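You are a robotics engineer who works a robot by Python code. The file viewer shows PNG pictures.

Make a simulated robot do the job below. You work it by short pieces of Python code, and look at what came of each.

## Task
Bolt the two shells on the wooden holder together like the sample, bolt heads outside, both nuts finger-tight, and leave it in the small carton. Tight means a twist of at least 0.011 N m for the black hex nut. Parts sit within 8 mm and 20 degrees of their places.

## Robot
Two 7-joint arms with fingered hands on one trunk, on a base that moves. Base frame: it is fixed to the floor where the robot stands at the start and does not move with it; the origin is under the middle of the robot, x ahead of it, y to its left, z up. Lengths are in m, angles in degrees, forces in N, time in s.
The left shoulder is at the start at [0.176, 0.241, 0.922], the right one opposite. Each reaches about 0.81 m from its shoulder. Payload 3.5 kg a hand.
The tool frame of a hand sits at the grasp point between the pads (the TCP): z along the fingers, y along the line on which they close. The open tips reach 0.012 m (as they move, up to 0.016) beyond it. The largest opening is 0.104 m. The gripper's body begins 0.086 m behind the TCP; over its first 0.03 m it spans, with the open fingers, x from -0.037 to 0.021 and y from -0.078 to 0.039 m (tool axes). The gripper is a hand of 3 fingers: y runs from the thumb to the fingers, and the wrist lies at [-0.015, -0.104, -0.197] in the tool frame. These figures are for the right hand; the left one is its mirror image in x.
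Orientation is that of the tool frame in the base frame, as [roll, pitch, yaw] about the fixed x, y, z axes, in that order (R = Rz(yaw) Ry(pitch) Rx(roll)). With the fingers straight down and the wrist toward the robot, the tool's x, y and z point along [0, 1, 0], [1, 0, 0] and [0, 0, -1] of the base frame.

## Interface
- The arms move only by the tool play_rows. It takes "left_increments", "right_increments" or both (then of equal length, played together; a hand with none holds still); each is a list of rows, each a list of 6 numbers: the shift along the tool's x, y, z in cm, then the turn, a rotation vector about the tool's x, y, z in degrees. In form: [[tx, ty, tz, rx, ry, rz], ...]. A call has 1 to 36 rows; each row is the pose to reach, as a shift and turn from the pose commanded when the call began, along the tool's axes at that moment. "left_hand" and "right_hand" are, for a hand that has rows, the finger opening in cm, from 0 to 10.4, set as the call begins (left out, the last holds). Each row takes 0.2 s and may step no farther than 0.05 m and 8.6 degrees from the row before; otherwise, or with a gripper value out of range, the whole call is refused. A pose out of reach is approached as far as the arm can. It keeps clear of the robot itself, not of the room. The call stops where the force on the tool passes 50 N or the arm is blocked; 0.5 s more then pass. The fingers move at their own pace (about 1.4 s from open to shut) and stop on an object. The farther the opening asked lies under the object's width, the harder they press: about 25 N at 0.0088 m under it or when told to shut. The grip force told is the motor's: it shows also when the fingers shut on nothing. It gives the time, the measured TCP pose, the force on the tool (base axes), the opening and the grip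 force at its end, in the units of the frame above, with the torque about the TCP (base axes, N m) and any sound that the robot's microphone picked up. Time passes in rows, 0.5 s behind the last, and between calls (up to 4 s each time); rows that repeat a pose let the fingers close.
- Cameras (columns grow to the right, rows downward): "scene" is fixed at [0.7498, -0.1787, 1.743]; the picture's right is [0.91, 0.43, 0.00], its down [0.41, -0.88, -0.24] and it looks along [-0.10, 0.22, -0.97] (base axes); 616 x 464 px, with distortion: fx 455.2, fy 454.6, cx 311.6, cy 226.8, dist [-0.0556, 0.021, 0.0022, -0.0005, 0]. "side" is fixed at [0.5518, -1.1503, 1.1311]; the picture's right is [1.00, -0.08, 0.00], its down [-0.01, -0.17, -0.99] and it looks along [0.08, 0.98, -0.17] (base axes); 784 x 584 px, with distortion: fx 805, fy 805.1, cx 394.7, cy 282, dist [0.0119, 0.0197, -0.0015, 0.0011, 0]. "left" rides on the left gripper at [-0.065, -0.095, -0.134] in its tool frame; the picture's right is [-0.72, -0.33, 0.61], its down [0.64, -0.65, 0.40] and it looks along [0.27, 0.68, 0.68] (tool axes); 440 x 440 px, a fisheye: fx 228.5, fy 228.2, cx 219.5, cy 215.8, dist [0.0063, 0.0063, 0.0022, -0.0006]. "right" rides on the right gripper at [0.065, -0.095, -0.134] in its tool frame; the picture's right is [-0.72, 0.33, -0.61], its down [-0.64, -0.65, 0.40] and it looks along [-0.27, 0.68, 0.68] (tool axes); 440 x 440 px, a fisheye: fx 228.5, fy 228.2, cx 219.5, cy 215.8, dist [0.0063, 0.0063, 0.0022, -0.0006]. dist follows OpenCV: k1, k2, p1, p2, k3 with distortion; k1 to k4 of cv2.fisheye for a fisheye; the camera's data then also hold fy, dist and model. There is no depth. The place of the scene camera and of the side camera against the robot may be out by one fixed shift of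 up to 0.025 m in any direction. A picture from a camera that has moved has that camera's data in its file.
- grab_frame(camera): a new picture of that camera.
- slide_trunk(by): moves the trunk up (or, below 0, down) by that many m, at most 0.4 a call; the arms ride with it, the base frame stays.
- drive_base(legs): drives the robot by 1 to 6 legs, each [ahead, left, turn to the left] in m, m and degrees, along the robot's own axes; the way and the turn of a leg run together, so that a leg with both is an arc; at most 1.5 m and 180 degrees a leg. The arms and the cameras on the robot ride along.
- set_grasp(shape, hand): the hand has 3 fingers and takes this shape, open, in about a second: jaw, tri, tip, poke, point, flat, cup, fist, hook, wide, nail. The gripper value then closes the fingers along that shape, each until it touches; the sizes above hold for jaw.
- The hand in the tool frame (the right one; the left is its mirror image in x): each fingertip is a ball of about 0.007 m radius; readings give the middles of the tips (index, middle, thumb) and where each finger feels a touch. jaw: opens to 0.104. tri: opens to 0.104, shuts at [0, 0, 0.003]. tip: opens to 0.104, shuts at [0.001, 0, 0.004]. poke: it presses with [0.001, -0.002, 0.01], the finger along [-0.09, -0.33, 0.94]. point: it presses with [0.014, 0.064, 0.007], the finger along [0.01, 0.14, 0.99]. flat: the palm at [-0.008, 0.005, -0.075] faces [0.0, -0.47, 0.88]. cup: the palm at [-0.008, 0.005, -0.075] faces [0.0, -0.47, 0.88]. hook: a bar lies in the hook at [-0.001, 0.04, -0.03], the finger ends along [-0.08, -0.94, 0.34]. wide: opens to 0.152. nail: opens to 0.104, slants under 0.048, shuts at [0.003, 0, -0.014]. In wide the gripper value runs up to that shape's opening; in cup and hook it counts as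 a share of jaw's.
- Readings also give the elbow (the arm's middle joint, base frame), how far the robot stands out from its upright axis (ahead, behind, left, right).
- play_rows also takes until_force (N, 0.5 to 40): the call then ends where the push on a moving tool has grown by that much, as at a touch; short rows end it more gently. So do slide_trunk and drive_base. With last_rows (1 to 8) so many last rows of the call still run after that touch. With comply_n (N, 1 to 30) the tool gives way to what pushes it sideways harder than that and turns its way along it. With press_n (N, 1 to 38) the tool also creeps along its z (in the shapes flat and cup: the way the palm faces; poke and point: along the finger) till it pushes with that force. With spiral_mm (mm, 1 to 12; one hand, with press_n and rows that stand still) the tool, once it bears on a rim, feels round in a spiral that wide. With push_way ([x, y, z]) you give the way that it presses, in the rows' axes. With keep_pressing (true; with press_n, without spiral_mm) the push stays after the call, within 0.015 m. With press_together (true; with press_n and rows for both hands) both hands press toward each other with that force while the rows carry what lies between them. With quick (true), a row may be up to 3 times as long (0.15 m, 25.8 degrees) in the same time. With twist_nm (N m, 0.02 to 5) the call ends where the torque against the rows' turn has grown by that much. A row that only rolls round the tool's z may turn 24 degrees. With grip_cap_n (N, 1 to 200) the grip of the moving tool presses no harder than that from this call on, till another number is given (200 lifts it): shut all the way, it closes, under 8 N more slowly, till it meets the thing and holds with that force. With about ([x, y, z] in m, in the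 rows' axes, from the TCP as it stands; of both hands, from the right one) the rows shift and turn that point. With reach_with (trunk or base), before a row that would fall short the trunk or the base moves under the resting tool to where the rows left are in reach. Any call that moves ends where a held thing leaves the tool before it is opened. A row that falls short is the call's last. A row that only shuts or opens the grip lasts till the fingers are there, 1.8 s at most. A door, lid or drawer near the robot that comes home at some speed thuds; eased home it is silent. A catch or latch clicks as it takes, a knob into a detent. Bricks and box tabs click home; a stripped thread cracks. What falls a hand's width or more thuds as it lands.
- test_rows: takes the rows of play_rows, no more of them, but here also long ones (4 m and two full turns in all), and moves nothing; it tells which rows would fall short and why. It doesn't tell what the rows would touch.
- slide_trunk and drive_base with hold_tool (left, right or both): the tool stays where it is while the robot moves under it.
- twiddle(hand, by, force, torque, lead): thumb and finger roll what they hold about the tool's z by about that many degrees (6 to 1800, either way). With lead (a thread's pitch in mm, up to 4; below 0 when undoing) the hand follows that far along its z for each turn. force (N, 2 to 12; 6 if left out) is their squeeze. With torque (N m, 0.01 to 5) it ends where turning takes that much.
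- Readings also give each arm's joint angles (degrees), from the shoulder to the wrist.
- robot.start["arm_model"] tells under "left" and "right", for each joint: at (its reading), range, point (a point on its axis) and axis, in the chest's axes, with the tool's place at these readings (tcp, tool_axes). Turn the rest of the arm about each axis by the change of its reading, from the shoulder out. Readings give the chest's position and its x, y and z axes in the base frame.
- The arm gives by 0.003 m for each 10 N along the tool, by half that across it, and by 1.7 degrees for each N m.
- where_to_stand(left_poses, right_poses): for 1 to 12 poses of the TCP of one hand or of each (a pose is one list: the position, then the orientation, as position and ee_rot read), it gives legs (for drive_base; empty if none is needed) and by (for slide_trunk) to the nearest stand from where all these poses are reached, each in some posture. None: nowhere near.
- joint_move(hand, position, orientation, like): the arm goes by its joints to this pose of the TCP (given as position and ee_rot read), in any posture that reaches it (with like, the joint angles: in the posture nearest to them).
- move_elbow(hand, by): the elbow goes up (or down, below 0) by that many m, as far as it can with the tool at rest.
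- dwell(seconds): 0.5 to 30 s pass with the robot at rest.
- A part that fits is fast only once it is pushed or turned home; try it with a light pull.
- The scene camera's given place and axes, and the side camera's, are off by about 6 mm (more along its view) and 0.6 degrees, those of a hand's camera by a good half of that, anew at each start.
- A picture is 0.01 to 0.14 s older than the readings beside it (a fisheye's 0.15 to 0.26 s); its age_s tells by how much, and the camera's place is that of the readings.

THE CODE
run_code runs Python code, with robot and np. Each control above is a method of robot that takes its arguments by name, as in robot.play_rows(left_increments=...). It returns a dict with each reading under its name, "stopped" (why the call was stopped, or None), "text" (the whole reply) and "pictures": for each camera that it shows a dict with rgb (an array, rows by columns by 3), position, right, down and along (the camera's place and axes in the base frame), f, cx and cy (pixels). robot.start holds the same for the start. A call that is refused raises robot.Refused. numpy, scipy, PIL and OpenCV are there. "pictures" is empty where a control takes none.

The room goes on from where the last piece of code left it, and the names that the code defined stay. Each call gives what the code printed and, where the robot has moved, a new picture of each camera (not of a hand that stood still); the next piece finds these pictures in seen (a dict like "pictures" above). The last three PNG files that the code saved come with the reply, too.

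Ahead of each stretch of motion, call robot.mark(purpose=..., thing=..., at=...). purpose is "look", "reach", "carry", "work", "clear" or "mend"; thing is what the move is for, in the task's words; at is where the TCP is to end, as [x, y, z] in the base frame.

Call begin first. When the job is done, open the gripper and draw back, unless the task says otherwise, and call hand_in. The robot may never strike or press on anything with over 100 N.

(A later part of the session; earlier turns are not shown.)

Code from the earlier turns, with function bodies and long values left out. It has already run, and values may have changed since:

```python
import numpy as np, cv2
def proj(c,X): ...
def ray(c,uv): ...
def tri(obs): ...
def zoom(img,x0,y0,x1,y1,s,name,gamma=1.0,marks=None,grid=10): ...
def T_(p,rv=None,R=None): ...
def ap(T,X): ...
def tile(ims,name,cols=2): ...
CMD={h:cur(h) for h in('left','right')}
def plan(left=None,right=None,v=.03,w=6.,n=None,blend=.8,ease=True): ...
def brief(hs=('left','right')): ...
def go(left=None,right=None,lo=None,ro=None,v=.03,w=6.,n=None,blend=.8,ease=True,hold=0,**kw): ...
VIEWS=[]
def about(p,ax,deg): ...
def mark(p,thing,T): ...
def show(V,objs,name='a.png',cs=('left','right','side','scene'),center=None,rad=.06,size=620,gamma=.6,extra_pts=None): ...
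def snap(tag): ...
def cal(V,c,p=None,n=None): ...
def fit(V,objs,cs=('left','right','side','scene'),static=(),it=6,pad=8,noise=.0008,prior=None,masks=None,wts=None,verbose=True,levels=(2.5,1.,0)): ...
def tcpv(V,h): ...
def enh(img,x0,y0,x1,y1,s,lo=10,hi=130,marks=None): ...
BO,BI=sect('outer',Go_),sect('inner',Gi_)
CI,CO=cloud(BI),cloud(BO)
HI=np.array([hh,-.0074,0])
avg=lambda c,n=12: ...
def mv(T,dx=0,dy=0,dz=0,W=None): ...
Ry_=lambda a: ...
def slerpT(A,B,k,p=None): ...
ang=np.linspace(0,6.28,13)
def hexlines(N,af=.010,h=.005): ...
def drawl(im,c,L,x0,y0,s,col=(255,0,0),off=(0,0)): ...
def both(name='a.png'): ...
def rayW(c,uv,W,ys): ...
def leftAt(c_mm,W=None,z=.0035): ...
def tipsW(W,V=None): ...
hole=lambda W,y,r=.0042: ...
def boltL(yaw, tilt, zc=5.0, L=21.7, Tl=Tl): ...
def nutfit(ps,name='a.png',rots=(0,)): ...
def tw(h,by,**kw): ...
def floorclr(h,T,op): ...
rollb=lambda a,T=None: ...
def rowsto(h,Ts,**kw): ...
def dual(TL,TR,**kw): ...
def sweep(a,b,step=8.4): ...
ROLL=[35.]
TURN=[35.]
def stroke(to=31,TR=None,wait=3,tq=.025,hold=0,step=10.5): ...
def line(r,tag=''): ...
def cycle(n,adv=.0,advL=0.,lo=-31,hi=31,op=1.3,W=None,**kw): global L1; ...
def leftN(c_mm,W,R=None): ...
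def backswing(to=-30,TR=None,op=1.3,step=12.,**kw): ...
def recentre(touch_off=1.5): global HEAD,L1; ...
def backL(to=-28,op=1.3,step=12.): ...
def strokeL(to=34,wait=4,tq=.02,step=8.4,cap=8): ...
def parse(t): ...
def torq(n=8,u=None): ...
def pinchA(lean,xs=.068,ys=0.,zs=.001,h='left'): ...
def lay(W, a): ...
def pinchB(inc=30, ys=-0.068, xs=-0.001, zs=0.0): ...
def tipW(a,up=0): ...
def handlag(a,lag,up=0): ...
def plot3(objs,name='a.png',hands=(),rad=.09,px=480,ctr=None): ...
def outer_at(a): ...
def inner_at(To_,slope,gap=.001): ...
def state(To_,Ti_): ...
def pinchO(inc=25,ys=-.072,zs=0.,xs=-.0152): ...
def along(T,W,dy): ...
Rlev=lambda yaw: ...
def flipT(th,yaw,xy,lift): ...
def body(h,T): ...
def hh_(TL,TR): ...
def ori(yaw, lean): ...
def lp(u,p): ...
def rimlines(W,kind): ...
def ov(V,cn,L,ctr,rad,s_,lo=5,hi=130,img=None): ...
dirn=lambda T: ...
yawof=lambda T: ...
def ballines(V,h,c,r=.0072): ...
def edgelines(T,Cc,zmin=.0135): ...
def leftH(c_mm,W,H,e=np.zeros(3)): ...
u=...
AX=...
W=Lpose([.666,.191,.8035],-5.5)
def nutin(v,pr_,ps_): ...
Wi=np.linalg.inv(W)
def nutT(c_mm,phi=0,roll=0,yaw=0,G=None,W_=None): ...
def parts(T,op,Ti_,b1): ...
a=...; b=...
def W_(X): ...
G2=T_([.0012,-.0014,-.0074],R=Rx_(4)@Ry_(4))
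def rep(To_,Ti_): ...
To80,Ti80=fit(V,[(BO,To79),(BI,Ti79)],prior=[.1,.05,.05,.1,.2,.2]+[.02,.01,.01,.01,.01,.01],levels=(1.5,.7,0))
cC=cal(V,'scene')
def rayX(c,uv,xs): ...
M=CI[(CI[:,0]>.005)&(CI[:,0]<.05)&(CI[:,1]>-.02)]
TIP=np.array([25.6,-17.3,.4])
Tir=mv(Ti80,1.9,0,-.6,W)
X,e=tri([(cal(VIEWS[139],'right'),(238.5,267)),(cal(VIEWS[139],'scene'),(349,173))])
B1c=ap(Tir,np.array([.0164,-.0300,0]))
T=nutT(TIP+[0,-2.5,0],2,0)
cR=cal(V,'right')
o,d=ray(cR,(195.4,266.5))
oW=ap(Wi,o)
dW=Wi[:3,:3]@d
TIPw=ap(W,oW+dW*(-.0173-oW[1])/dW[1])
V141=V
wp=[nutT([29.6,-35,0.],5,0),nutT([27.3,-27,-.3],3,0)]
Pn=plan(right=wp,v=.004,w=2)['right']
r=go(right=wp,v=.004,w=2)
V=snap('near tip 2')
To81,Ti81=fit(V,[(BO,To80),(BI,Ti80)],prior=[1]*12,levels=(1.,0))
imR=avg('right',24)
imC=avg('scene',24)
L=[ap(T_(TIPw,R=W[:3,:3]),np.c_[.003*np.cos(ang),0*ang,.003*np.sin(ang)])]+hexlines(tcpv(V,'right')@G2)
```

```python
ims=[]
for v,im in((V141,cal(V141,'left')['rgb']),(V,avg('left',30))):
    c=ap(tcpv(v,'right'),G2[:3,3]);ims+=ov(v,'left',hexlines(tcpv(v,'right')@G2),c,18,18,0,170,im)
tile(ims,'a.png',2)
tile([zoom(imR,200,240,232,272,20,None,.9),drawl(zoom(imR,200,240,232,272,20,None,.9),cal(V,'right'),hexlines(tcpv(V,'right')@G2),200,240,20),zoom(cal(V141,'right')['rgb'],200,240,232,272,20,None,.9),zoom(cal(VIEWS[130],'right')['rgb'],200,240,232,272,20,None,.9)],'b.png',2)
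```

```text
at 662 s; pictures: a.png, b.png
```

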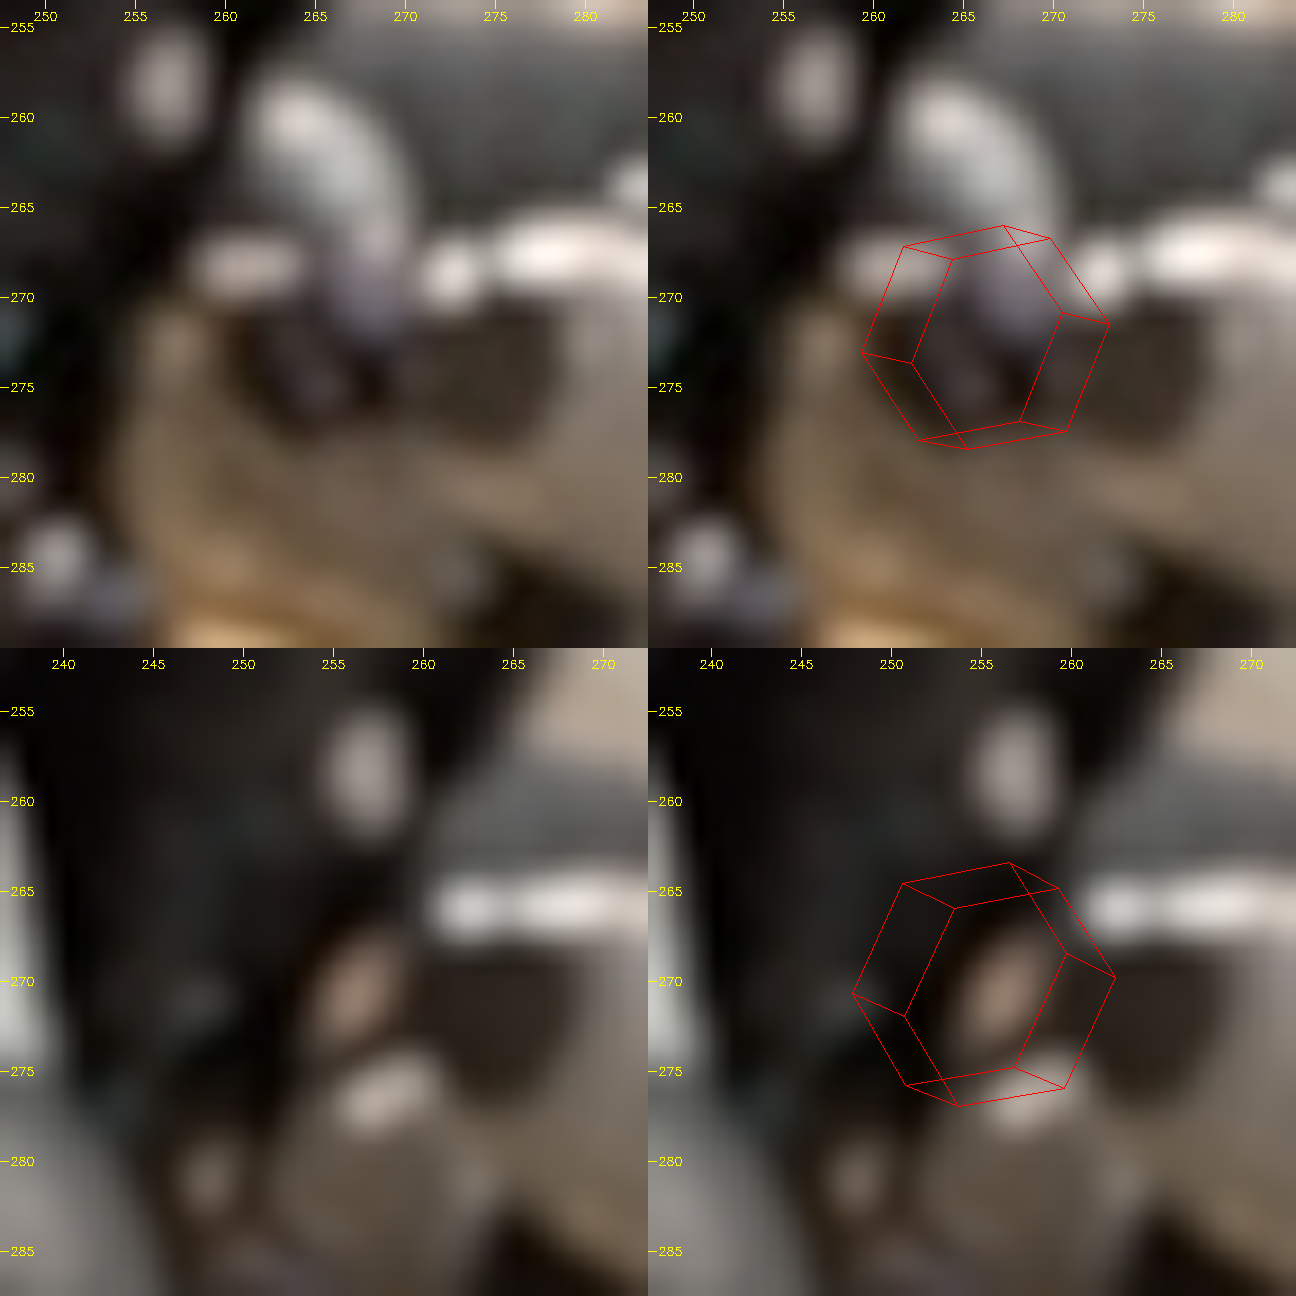

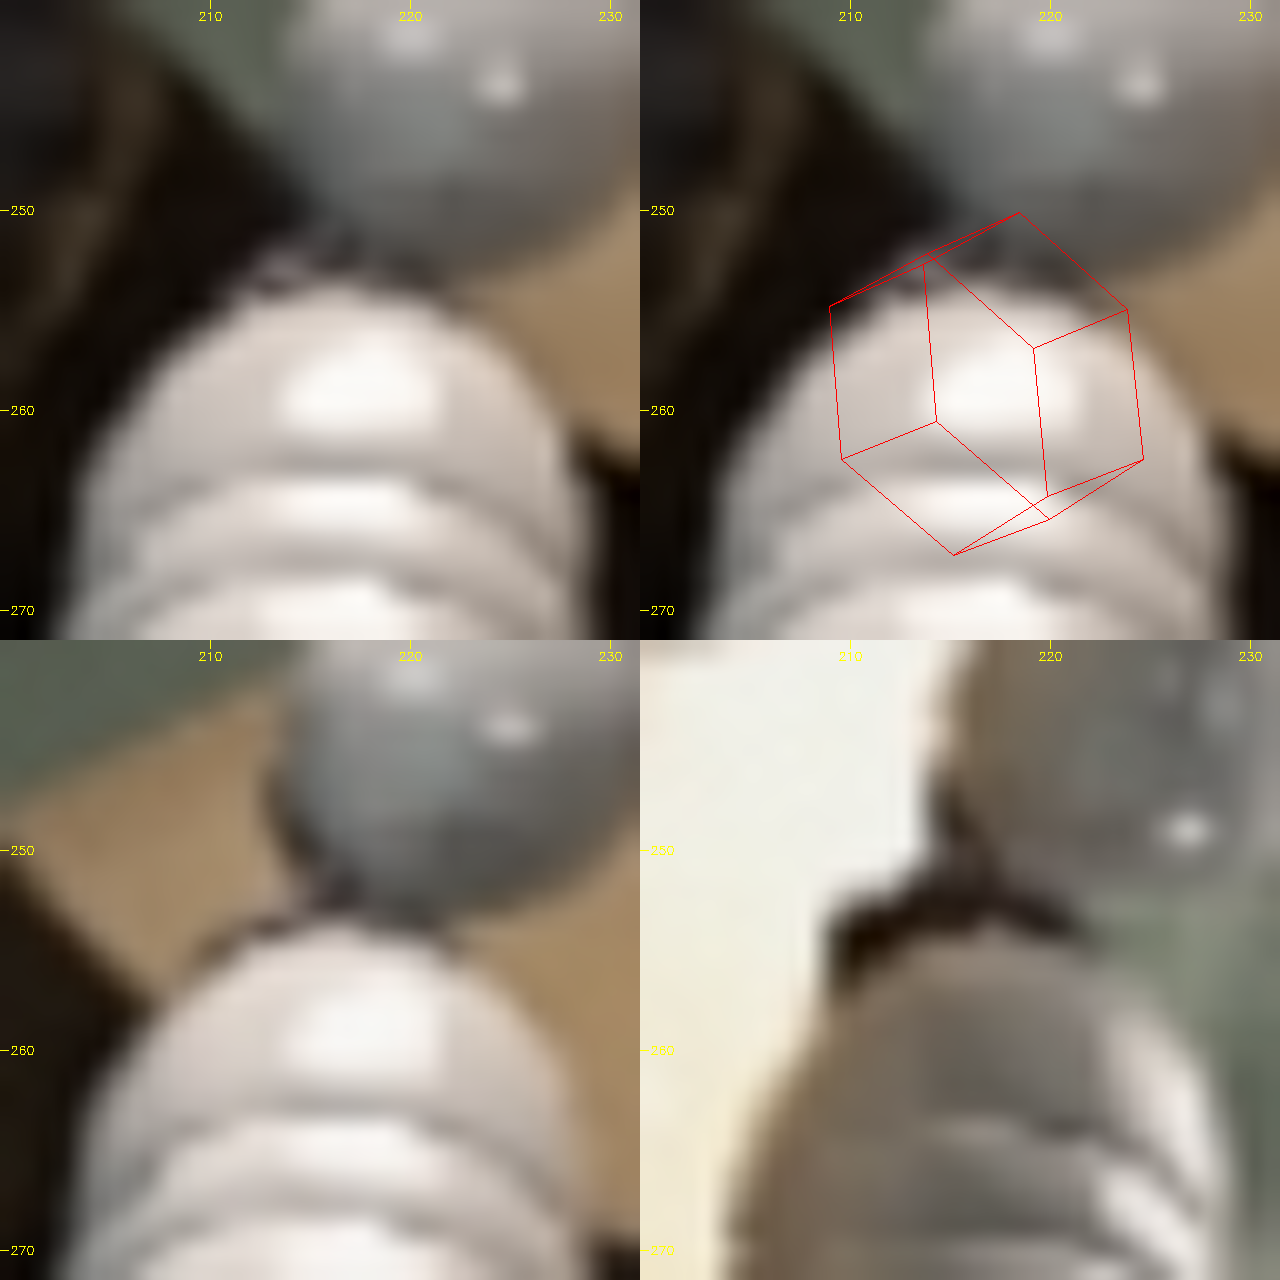

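```python
R0=CMD['right'].copy()
Ts=[mv(R0,-.7*min(1,dy/3),dy,.3*min(1,dy/3),W) for dy in(1,2.4,3.8,5,5.9,6.7,7.4,8.1,8.8,9.4)]
mark('carry','second hex nut',Ts[-1])
r=rowsto('right',Ts+[Ts[-1]],until_force=2);line(r);brief()
V=snap('on tip d')
prm=[.1,.05,.05,.1,.2,.2]+[.02,.01,.01,.01,.01,.01]
To82,Ti82=fit(V,[(BO,To81),(BI,Ti81)],prior=prm,levels=(1.5,.7,0));state(To82,Ti82);rep(To82,Ti82)
print('tip in tool',(ap(np.linalg.inv(tcpv(V,'right')),TIPw)*1000).round(1))
both('a.png');show(V,[ap(To82,BO),ap(Ti82,BI)],'b.png',rad=.075,size=700)
```

```text
t 663.5
  + left_touch : [[-0.0064, 0.0025, -0.0065], None, [-0.0052, -0.0067, -0.0081]]
  + right_touch : [[-0.0003, 0.0034, -0.0081], None, [0.0007, -0.0068, -0.0079]]
  + right joints allow a turn about the tool's z of : [180.0, -80.0]
  + stopped in row 7 (right hand) : the force on the tool changed by as much as was asked; the commanded pose now lies on the row's line, as far along as the tool got
STOPPED: stopped in row 7 (right hand): the force on the tool changed by as much as was asked; the commanded pose now lies on the row's line, as far along as the tool got
 663.5 FL [0.7, 0.7, -0.1] FR [-0.1, -1.2, 0.1] g 3.8 4.1 L [[-6, 2, -6], None, [-5, -7, -8]] R [[0, 3, -8], None, [1, -7, -8]]
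left pos [0.6687, 0.1952, 0.8313] rot [90.4, 56.7, -1.3] F [0.7, 0.7, -0.1] M [-0.02, -0.01, -0.01] open 0.0029 grip 3.8 
   tips [[-0.0043, 0.0062, -0.0132], [0.0073, -0.0031, -0.0545], [-0.0033, -0.0108, -0.0151]] q [-0.9, 9.1, 2.8, 87.9, 131.3, -59.2, -56.2] err(tool mm,deg) [-2.4 -1.  -2.   0.1  0.2  0.3]
right pos [0.6658, 0.1757, 0.829] rot [177.3, -86.8, 87.6] F [-0.1, -1.2, 0.1] M [-0.01, -0.01, -0.02] open 0.0037 grip 4.1 
   tips [[0.0037, 0.008, -0.0128], [-0.0083, -0.0029, -0.0544], [0.0015, -0.0125, -0.0148]] q [30.7, 21.1, -63.4, 92.2, 12.1, 4.0, 103.6] err(tool mm,deg) [-0.  0.  0.  0.  0. -0.]
on tip d 143 left cam-cmd [-1.5  2.6  1. ] read-cmd [-2.1  2.   1.5] rot [-0.   0.3  0.4]
on tip d 143 right cam-cmd [-0.5 -0.3  0.2] read-cmd [0. 0. 0.] rot [-0.2 -0.  -0.1]
fit 241.1 moved [ 0.2  1.2  0.1  0.8  0.1 -0.6  0.2  1.8  0.5  0.5  0.1 -0.1] cam offs [ 0.4 -0.3  0.7 -1.   0.3 -1.2]
rel [-0.4  0.   0.1 -6.3  3.2 -4.8]
O [[-0.013, 0.058, -0.998, 0.664], [-0.043, 0.997, 0.059, 0.189], [0.999, 0.043, -0.01, 0.804]]
I [[0.033, 0.168, -0.985, 0.663], [-0.132, 0.978, 0.162, 0.189], [0.991, 0.125, 0.055, 0.8]]
inner hole in outer [24.  -9.6 -0. ] min z -2.4 6.3
nut [ 26.1 -22.7   1.5] cmd [ 27.1 -22.6   0.1] read [ 27.1 -22.6   0.1] head [30.1 11.   1.3] outer hole [29.3  4.4  2.4] inner hole [ 23.9 -12.9   1.7]
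tip in tool [ 1.1 -0.3 -2. ]
at 664 s; pictures: scene, right, side, a.png, b.png
```

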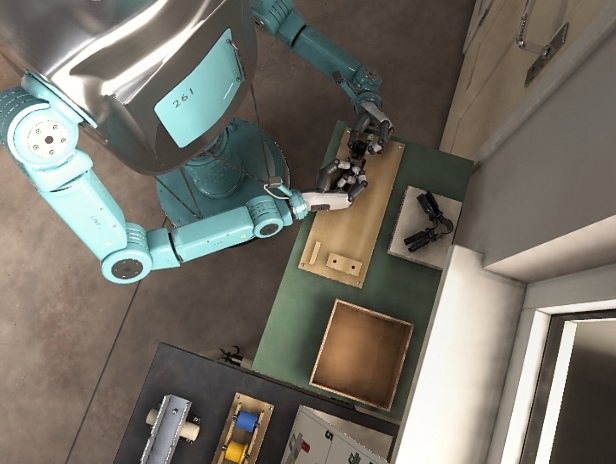

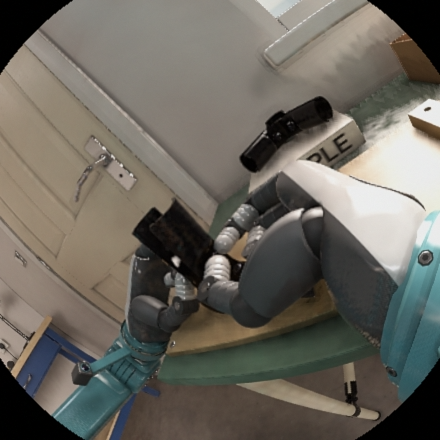

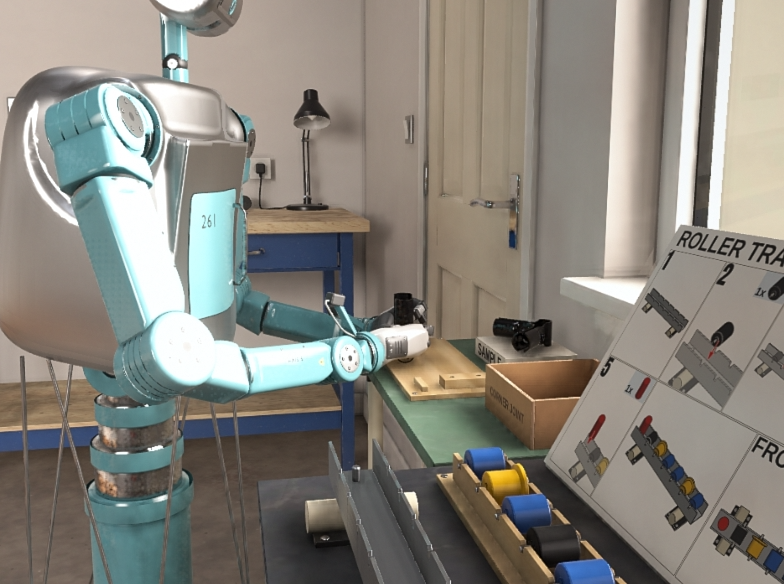

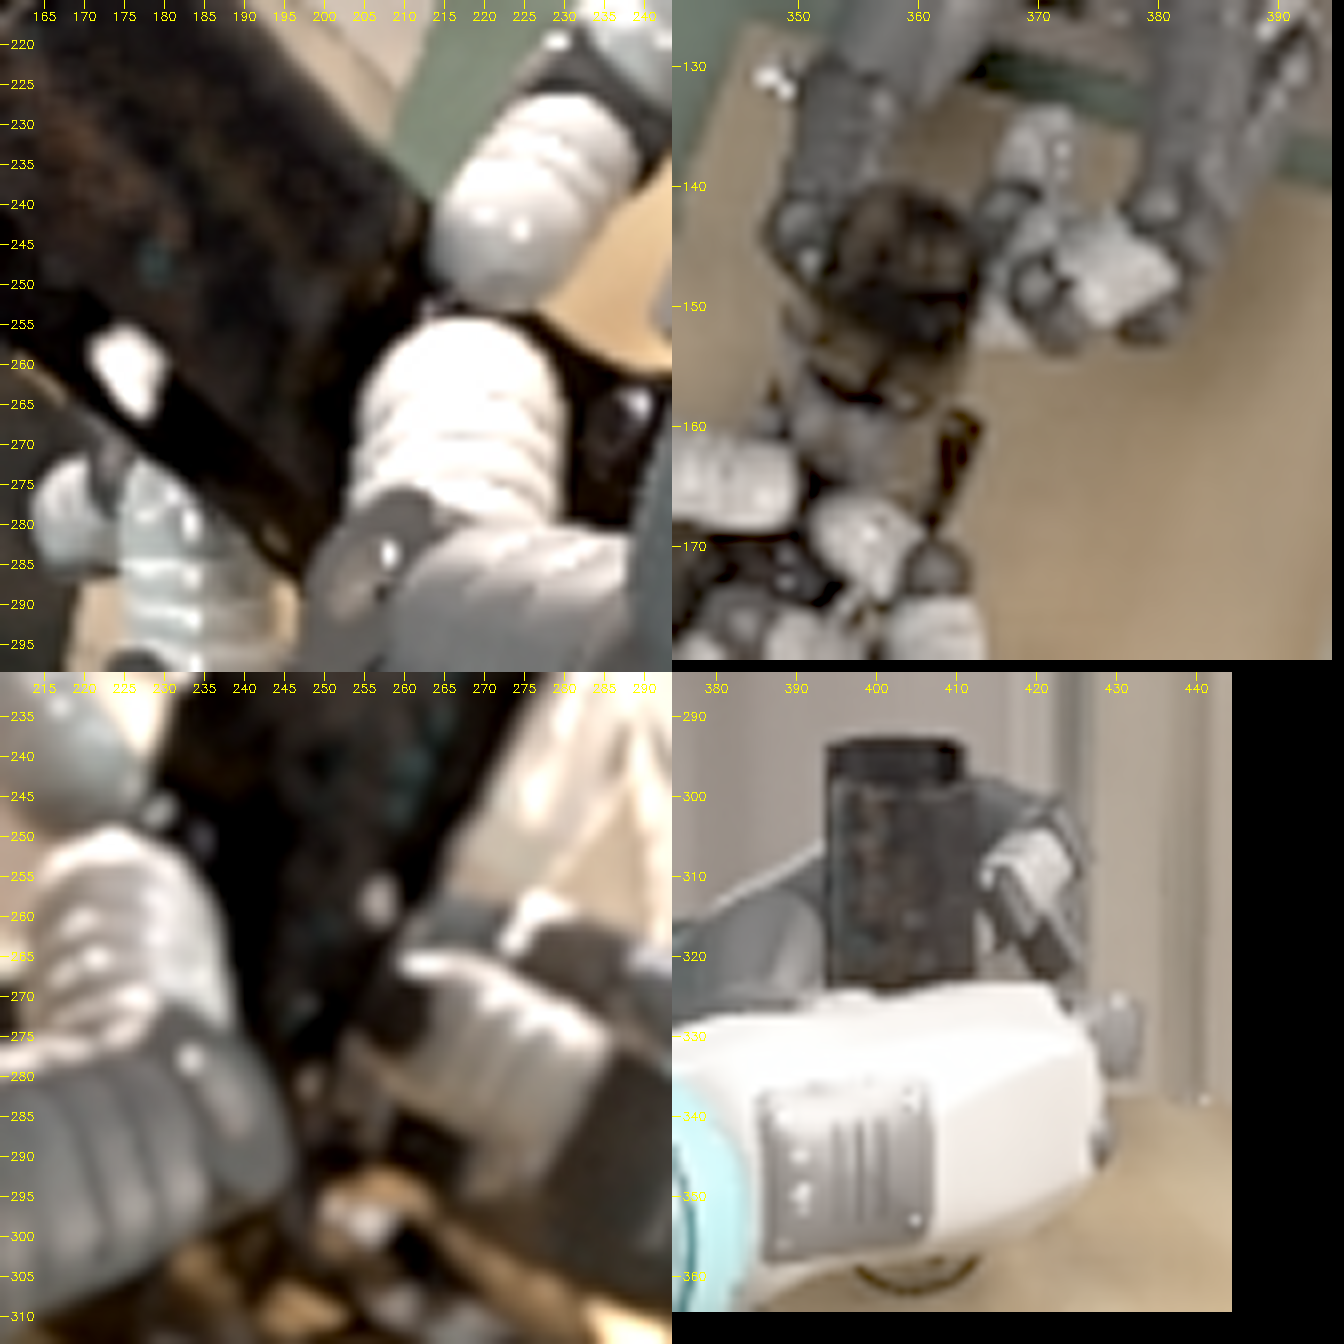

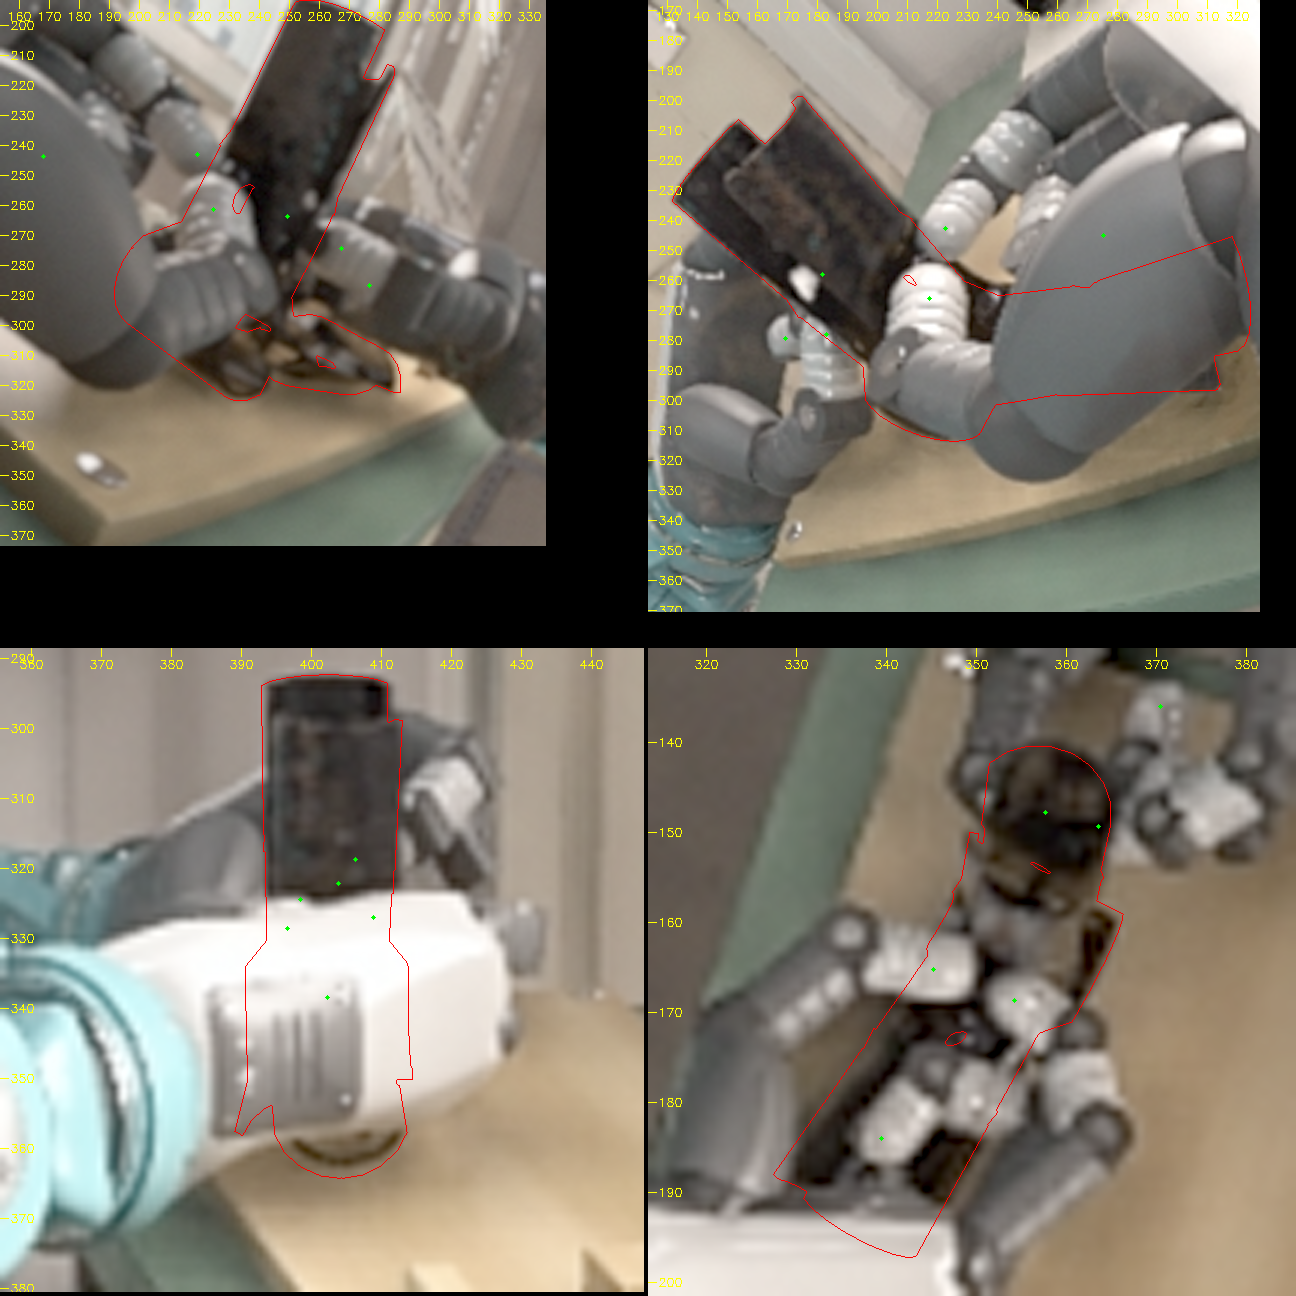

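```python
HEAD=np.array([-.0053,-.0022,-.0055]);L1=CMD['left']@about(HEAD,AX,-33)
print([floorclr('left',rollb(a),5) for a in(-30,-26,33,40)],W_(ap(L1,HEAD)))
R0=CMD['right'].copy();R1=mv(R0,-.2,1.3,0,W)
A=[33,33,33]+sweep(33,-27,7.5);TR=[slerpT(R0,R1,u) for u in(.4,.8)]+[R1]*(len(A)-2)
mark('work','second hex nut',R1)
r=dual([rollb(a) for a in A]+[rollb(-27)]*2,TR+[R1]*2,left_hand=0,right_hand=0,grip_cap_n=6);ROLL[0]=-27;line(r);brief()
V=snap('wound back')
To83,Ti83=fit(V,[(BO,To82),(BI,Ti82)],prior=prm,levels=(1.5,.7,0));state(To83,Ti83);rep(To83,Ti83)
both('a.png');show(V,[ap(To83,BO),ap(Ti83,BI)],'b.png',rad=.075,size=700)
```

```text
[6.2, 7.9, 12.8, 8.9] [29.6  7.8  0.5]
 666.8 FL [0.07, 2.17, -1.09] FR [0.34, -2.23, 0.79] g 6.0 6.0 L [[-7, 2, -7], None, [-6, -7, -8]] R [[0, 3, -8], None, [0, -7, -7]]
left pos [0.6647, 0.1948, 0.8291] rot [-90.3, 63.4, 178.1] F [0.1, 2.3, -1.3] M [-0.05, -0.01, 0.06] open 0.002 grip 6.0 
   tips [[-0.0043, 0.0062, -0.0132], [0.0073, -0.0025, -0.058], [-0.0011, -0.0112, -0.0141]] q [7.7, 55.1, -40.6, 115.1, 123.5, -0.4, 26.3] err(tool mm,deg) [-1.1 -1.7 -1.4 -0.1  0.1  0.4]
right pos [0.6661, 0.1778, 0.8276] rot [177.3, -86.7, 87.5] F [1.1, -1.8, 0.5] M [0.01, 0.04, -0.03] open 0.0037 grip 6.0 
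   tips [[0.0036, 0.0081, -0.0134], [-0.0091, -0.0018, -0.0577], [0.0015, -0.0125, -0.0148]] q [30.6, 21.0, -63.4, 92.1, 12.1, 4.0, 103.5] err(tool mm,deg) [-1.2  0.1  0.9 -0.1 -0.1  0. ]
wound back 144 left cam-cmd [-0.6  2.4  1.3] read-cmd [-0.9  1.5  1.7] rot [-0.   0.1  0.5]
wound back 144 right cam-cmd [-0.2  0.4 -1.2] read-cmd [ 0.2  0.8 -1.2] rot [-0.1  0.  -0. ]
fit 213.6 moved [ 1.4 -0.6 -0.5  1.2  4.5 -0.1  2.8 -4.9  2.9  0.4  6.1  4.9] cam offs [ 0.4  0.   0.6 -0.3  0.  -0.6]
rel [-0.5 -0.6  0.6 -6.8  5.3  0.2]
O [[0.077, 0.035, -0.996, 0.663], [-0.05, 0.998, 0.031, 0.188], [0.996, 0.047, 0.078, 0.805]]
I [[0.169, 0.151, -0.974, 0.656], [-0.054, 0.988, 0.144, 0.183], [0.984, 0.029, 0.175, 0.8]]
inner hole in outer [ 23.2 -13.1   4.4] min z -1.2 12.7
nut [ 25.1 -20.9   0.6] cmd [ 26.9 -21.3   0.1] read [ 25.7 -20.5   0. ] head [31.5 10.2  1. ] outer hole [30.7  3.7  0.9] inner hole [ 24.6 -17.3   4.4]
at 667 s; pictures: scene, left, side, a.png, b.png
```

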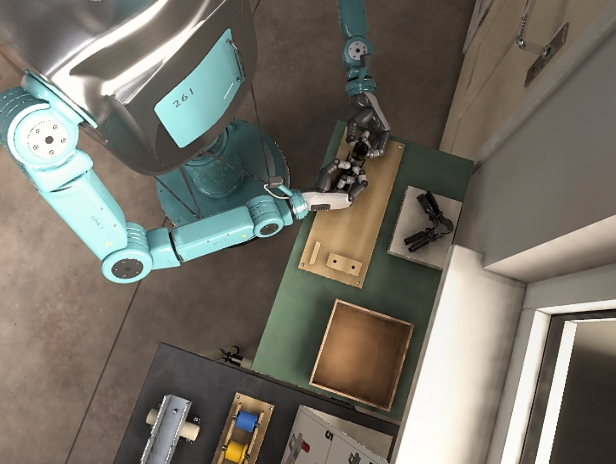

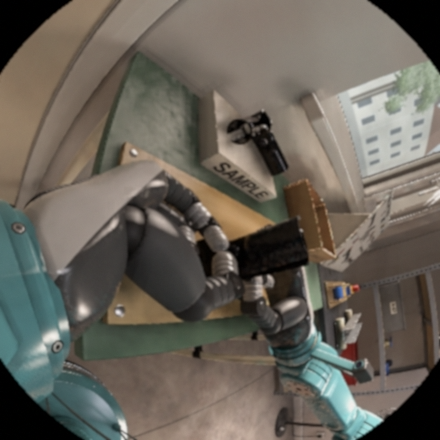

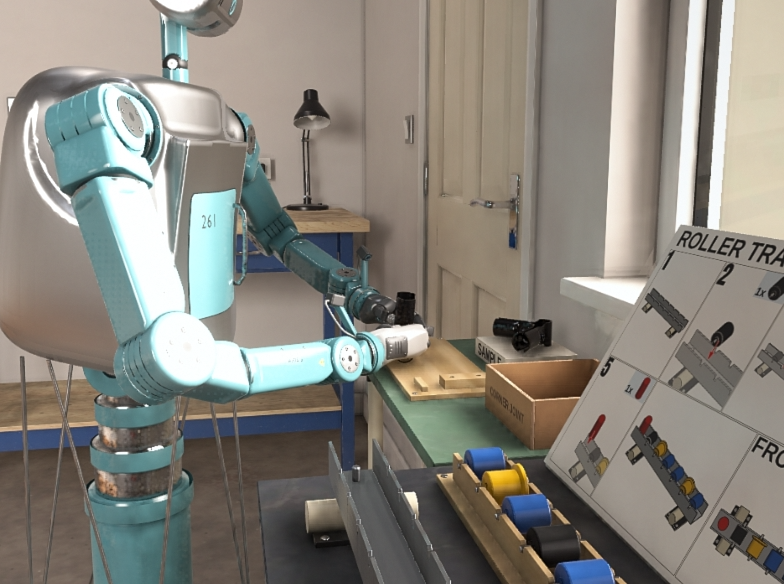

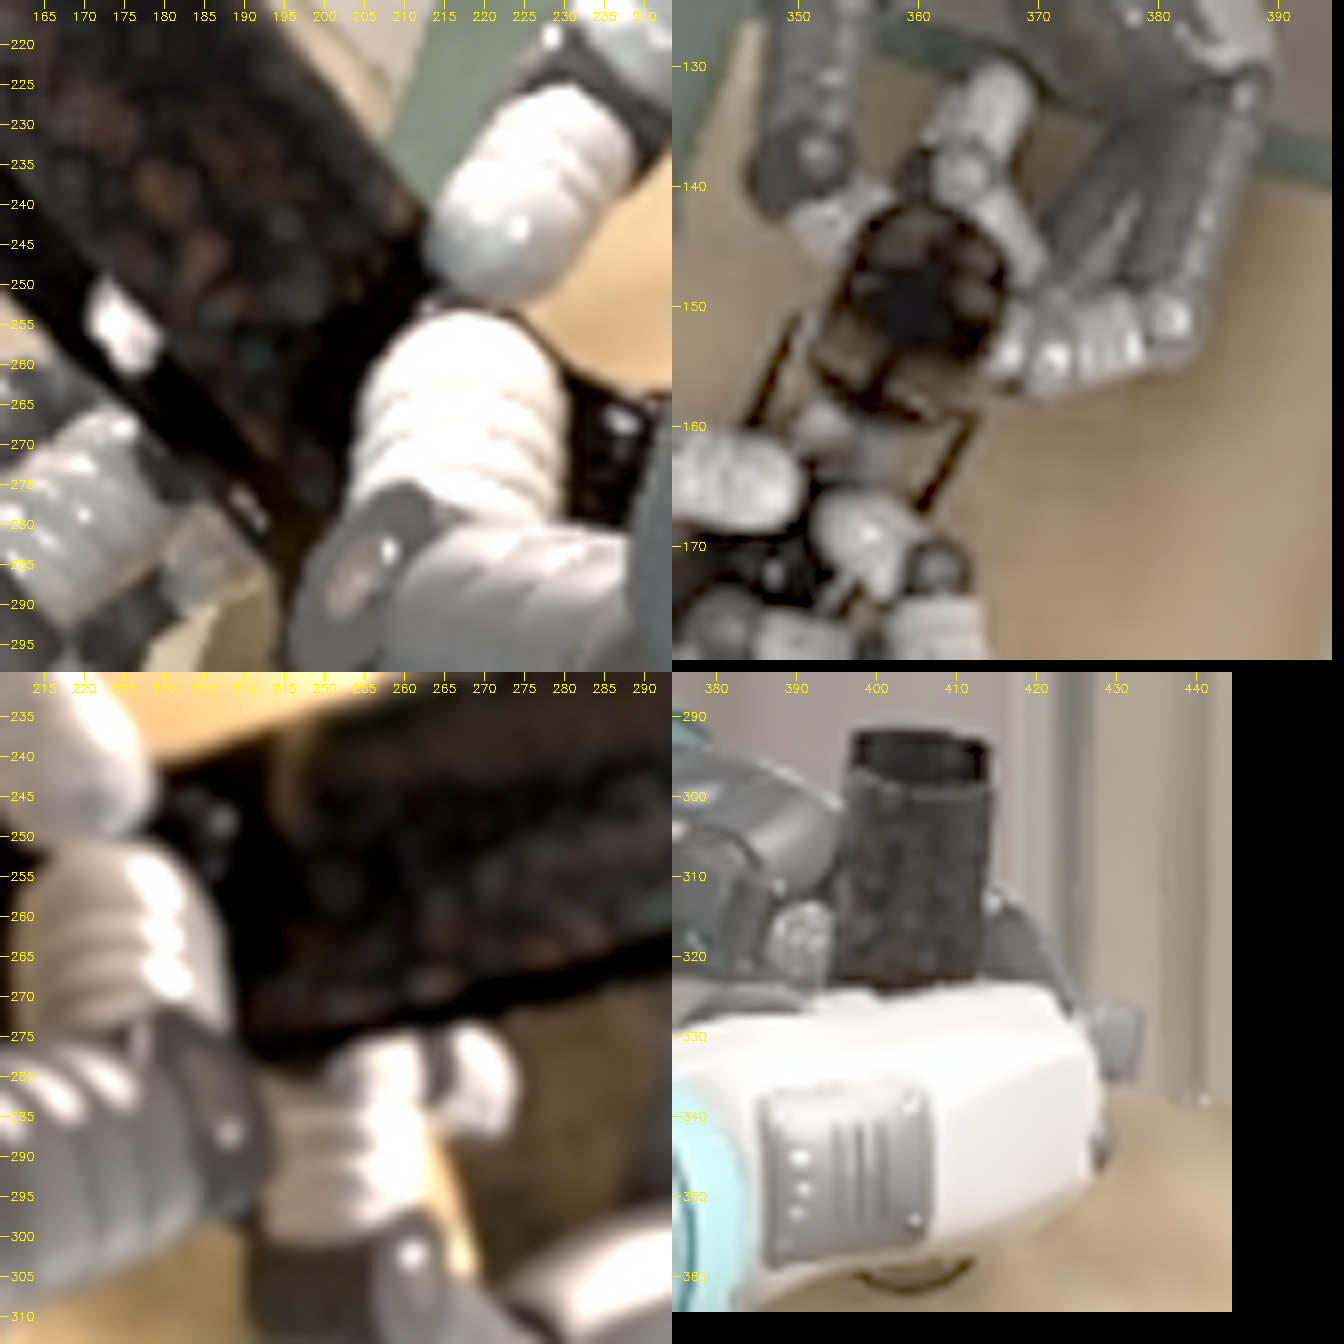

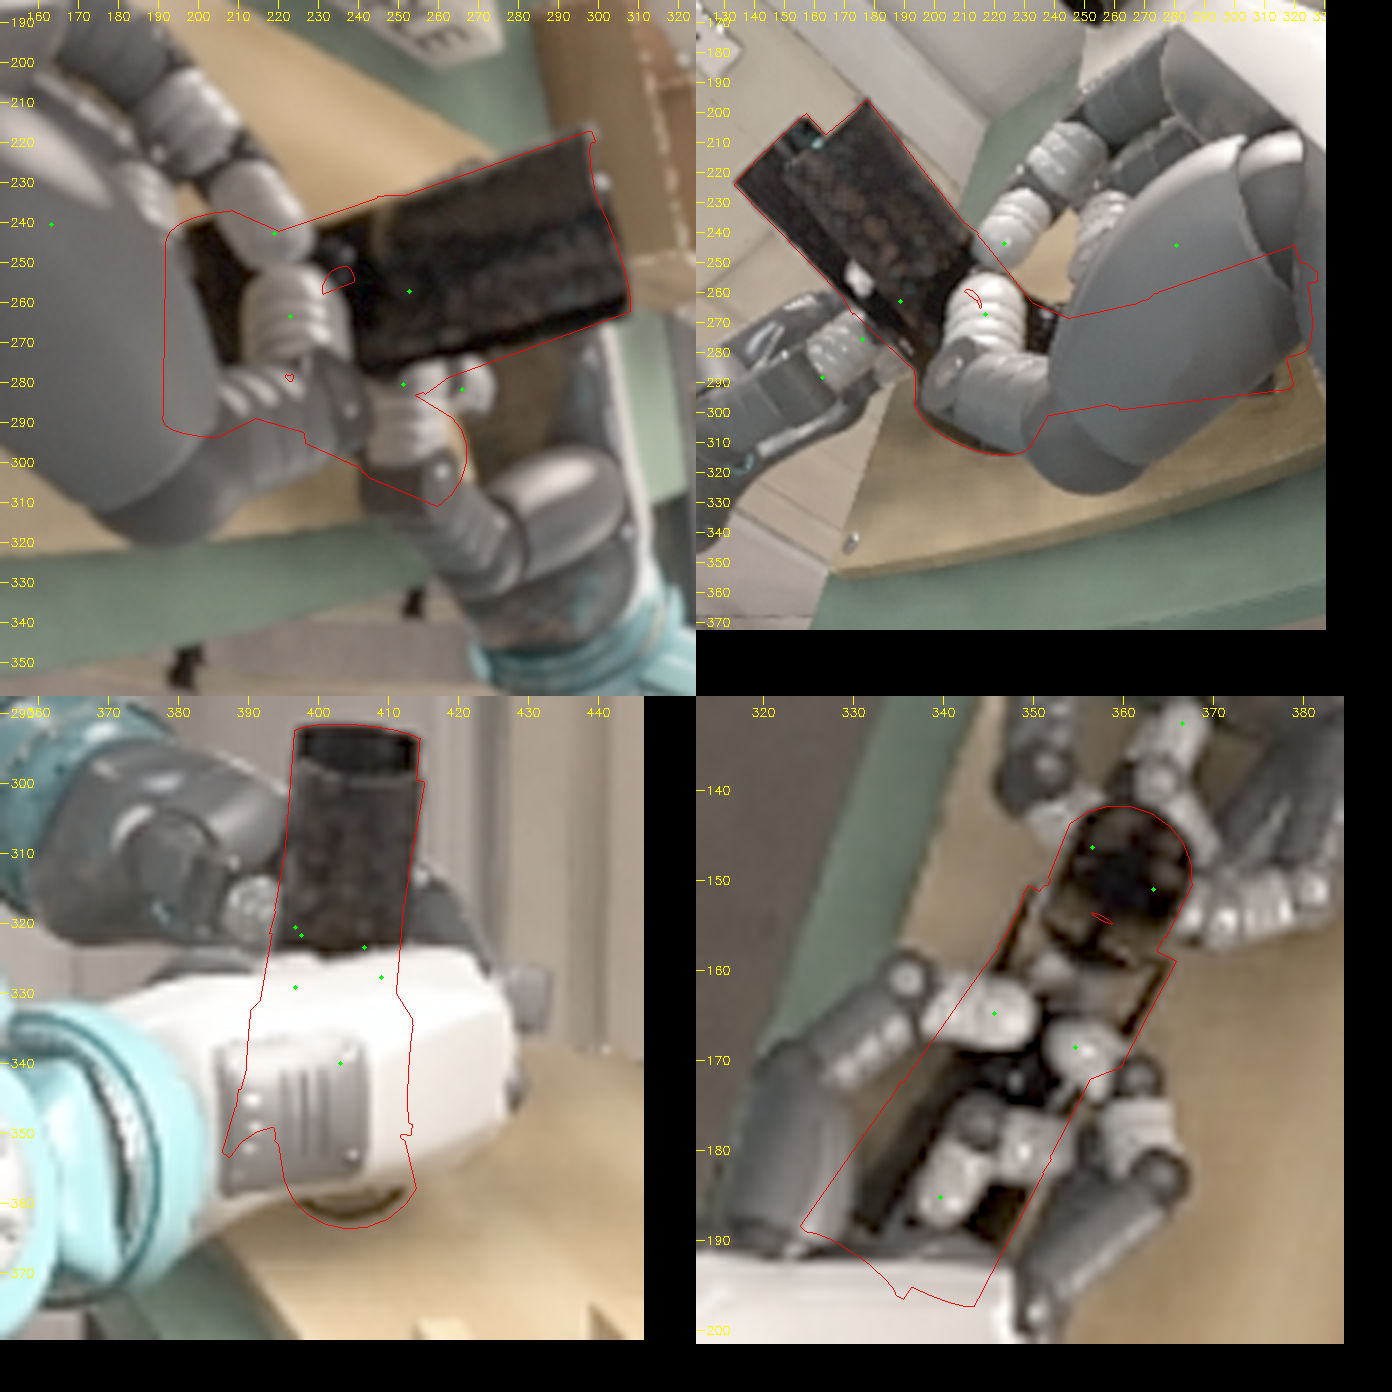

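```python
HEAD=np.array([-.0061,-.0023,-.0055]);L0=CMD['left']@about(HEAD,AX,27);L1=mv(L0,-2.6,0,0,W)
R0=CMD['right'].copy();R1=mv(R0,2.2,.2,0,W)
print([floorclr('left',rollb(a),5) for a in(-27,-22,36)])
A=[-27,-26,-24,-21]+sweep(-21,36,6.)+[36,36];us=[.3,.65,.9,1]+[1]*(len(A)-4)
TL=[rollb(a,slerpT(L0,L1,u)) for a,u in zip(A,us)];TR=[slerpT(R0,R1,u) for u in us]
mark('work','second hex nut',R1)
r=dual(TL,TR);ROLL[0]=36;TURN[0]=63;line(r);brief()
V=snap('roll n2 b')
To84,Ti84=fit(V,[(BO,To82),(BI,Ti82)],prior=prm,levels=(1.5,.7,0));state(To84,Ti84);rep(To84,Ti84)
both('a.png');show(V,[ap(To84,BO),ap(Ti84,BI)],'b.png',rad=.075,size=700)
```

```text
[4.9, 7.1, 8.6]
 670.4 FL [-0.3, 1.42, -0.97] FR [0.07, -1.36, -0.34] g 3.4 2.8 L [[-7, 2, -6], None, [-9, -7, -8]] R [[1, 4, -8], None, [-2, -6, -7]]
left pos [0.6709, 0.1944, 0.8284] rot [89.6, 53.6, -1.8] F [0.0, 1.3, -0.3] M [-0.02, 0.02, 0.0] open 0.0028 grip 3.4 
   tips [[-0.0035, 0.0074, -0.0148], [0.008, -0.0036, -0.0542], [-0.003, -0.0107, -0.0158]] q [0.5, 8.4, 3.2, 85.2, 132.4, -62.1, -60.0] err(tool mm,deg) [-1.2 -0.3 -1.2 -0.3 -0.1  0.4]
right pos [0.6648, 0.1781, 0.8287] rot [177.3, -86.7, 87.4] F [-0.3, -2.4, -0.6] M [-0.01, 0.0, -0.01] open 0.0039 grip 2.8 
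   tips [[0.0036, 0.0081, -0.0134], [-0.0089, -0.0032, -0.0541], [0.0015, -0.0125, -0.0148]] q [30.6, 21.0, -63.3, 92.5, 12.1, 3.7, 103.5] err(tool mm,deg) [-2.2 -1.2  0.9 -0.2 -0.1  0. ]
roll n2 b 145 left cam-cmd [-2.2  2.5  1.6] read-cmd [-0.9  1.2  0.8] rot [-0.3  0.   0.3]
roll n2 b 145 right cam-cmd [-1.3 -0.3 -1.6] read-cmd [-1.1  0.9 -2.3] rot [-0.1 -0.1 -0. ]
fit 223.1 moved [ 0.5  0.8  0.8  0.3 -0.4  0.   0.1  1.   1.5 -0.4 -0.5 -0.7] cam offs [ 0.7 -0.2  0.3 -0.5  0.3 -0.5]
rel [-0.4  0.1  0.1 -7.1  3.  -5.6]
O [[-0.02, 0.052, -0.998, 0.663], [-0.041, 0.998, 0.053, 0.19], [0.999, 0.042, -0.018, 0.804]]
I [[0.021, 0.176, -0.984, 0.663], [-0.144, 0.975, 0.171, 0.191], [0.989, 0.138, 0.046, 0.8]]
inner hole in outer [24.  -9.3  0.4] min z -1.8 6.0
nut [ 27.  -21.2   1.8] cmd [ 29.1 -21.1   0.1] read [ 26.8 -20.3   1.3] head [29.5 10.   2. ] outer hole [29.8  5.1  3.5] inner hole [ 24.4 -11.9   3. ]
at 670 s; pictures: scene, left, side, a.png, b.png
```

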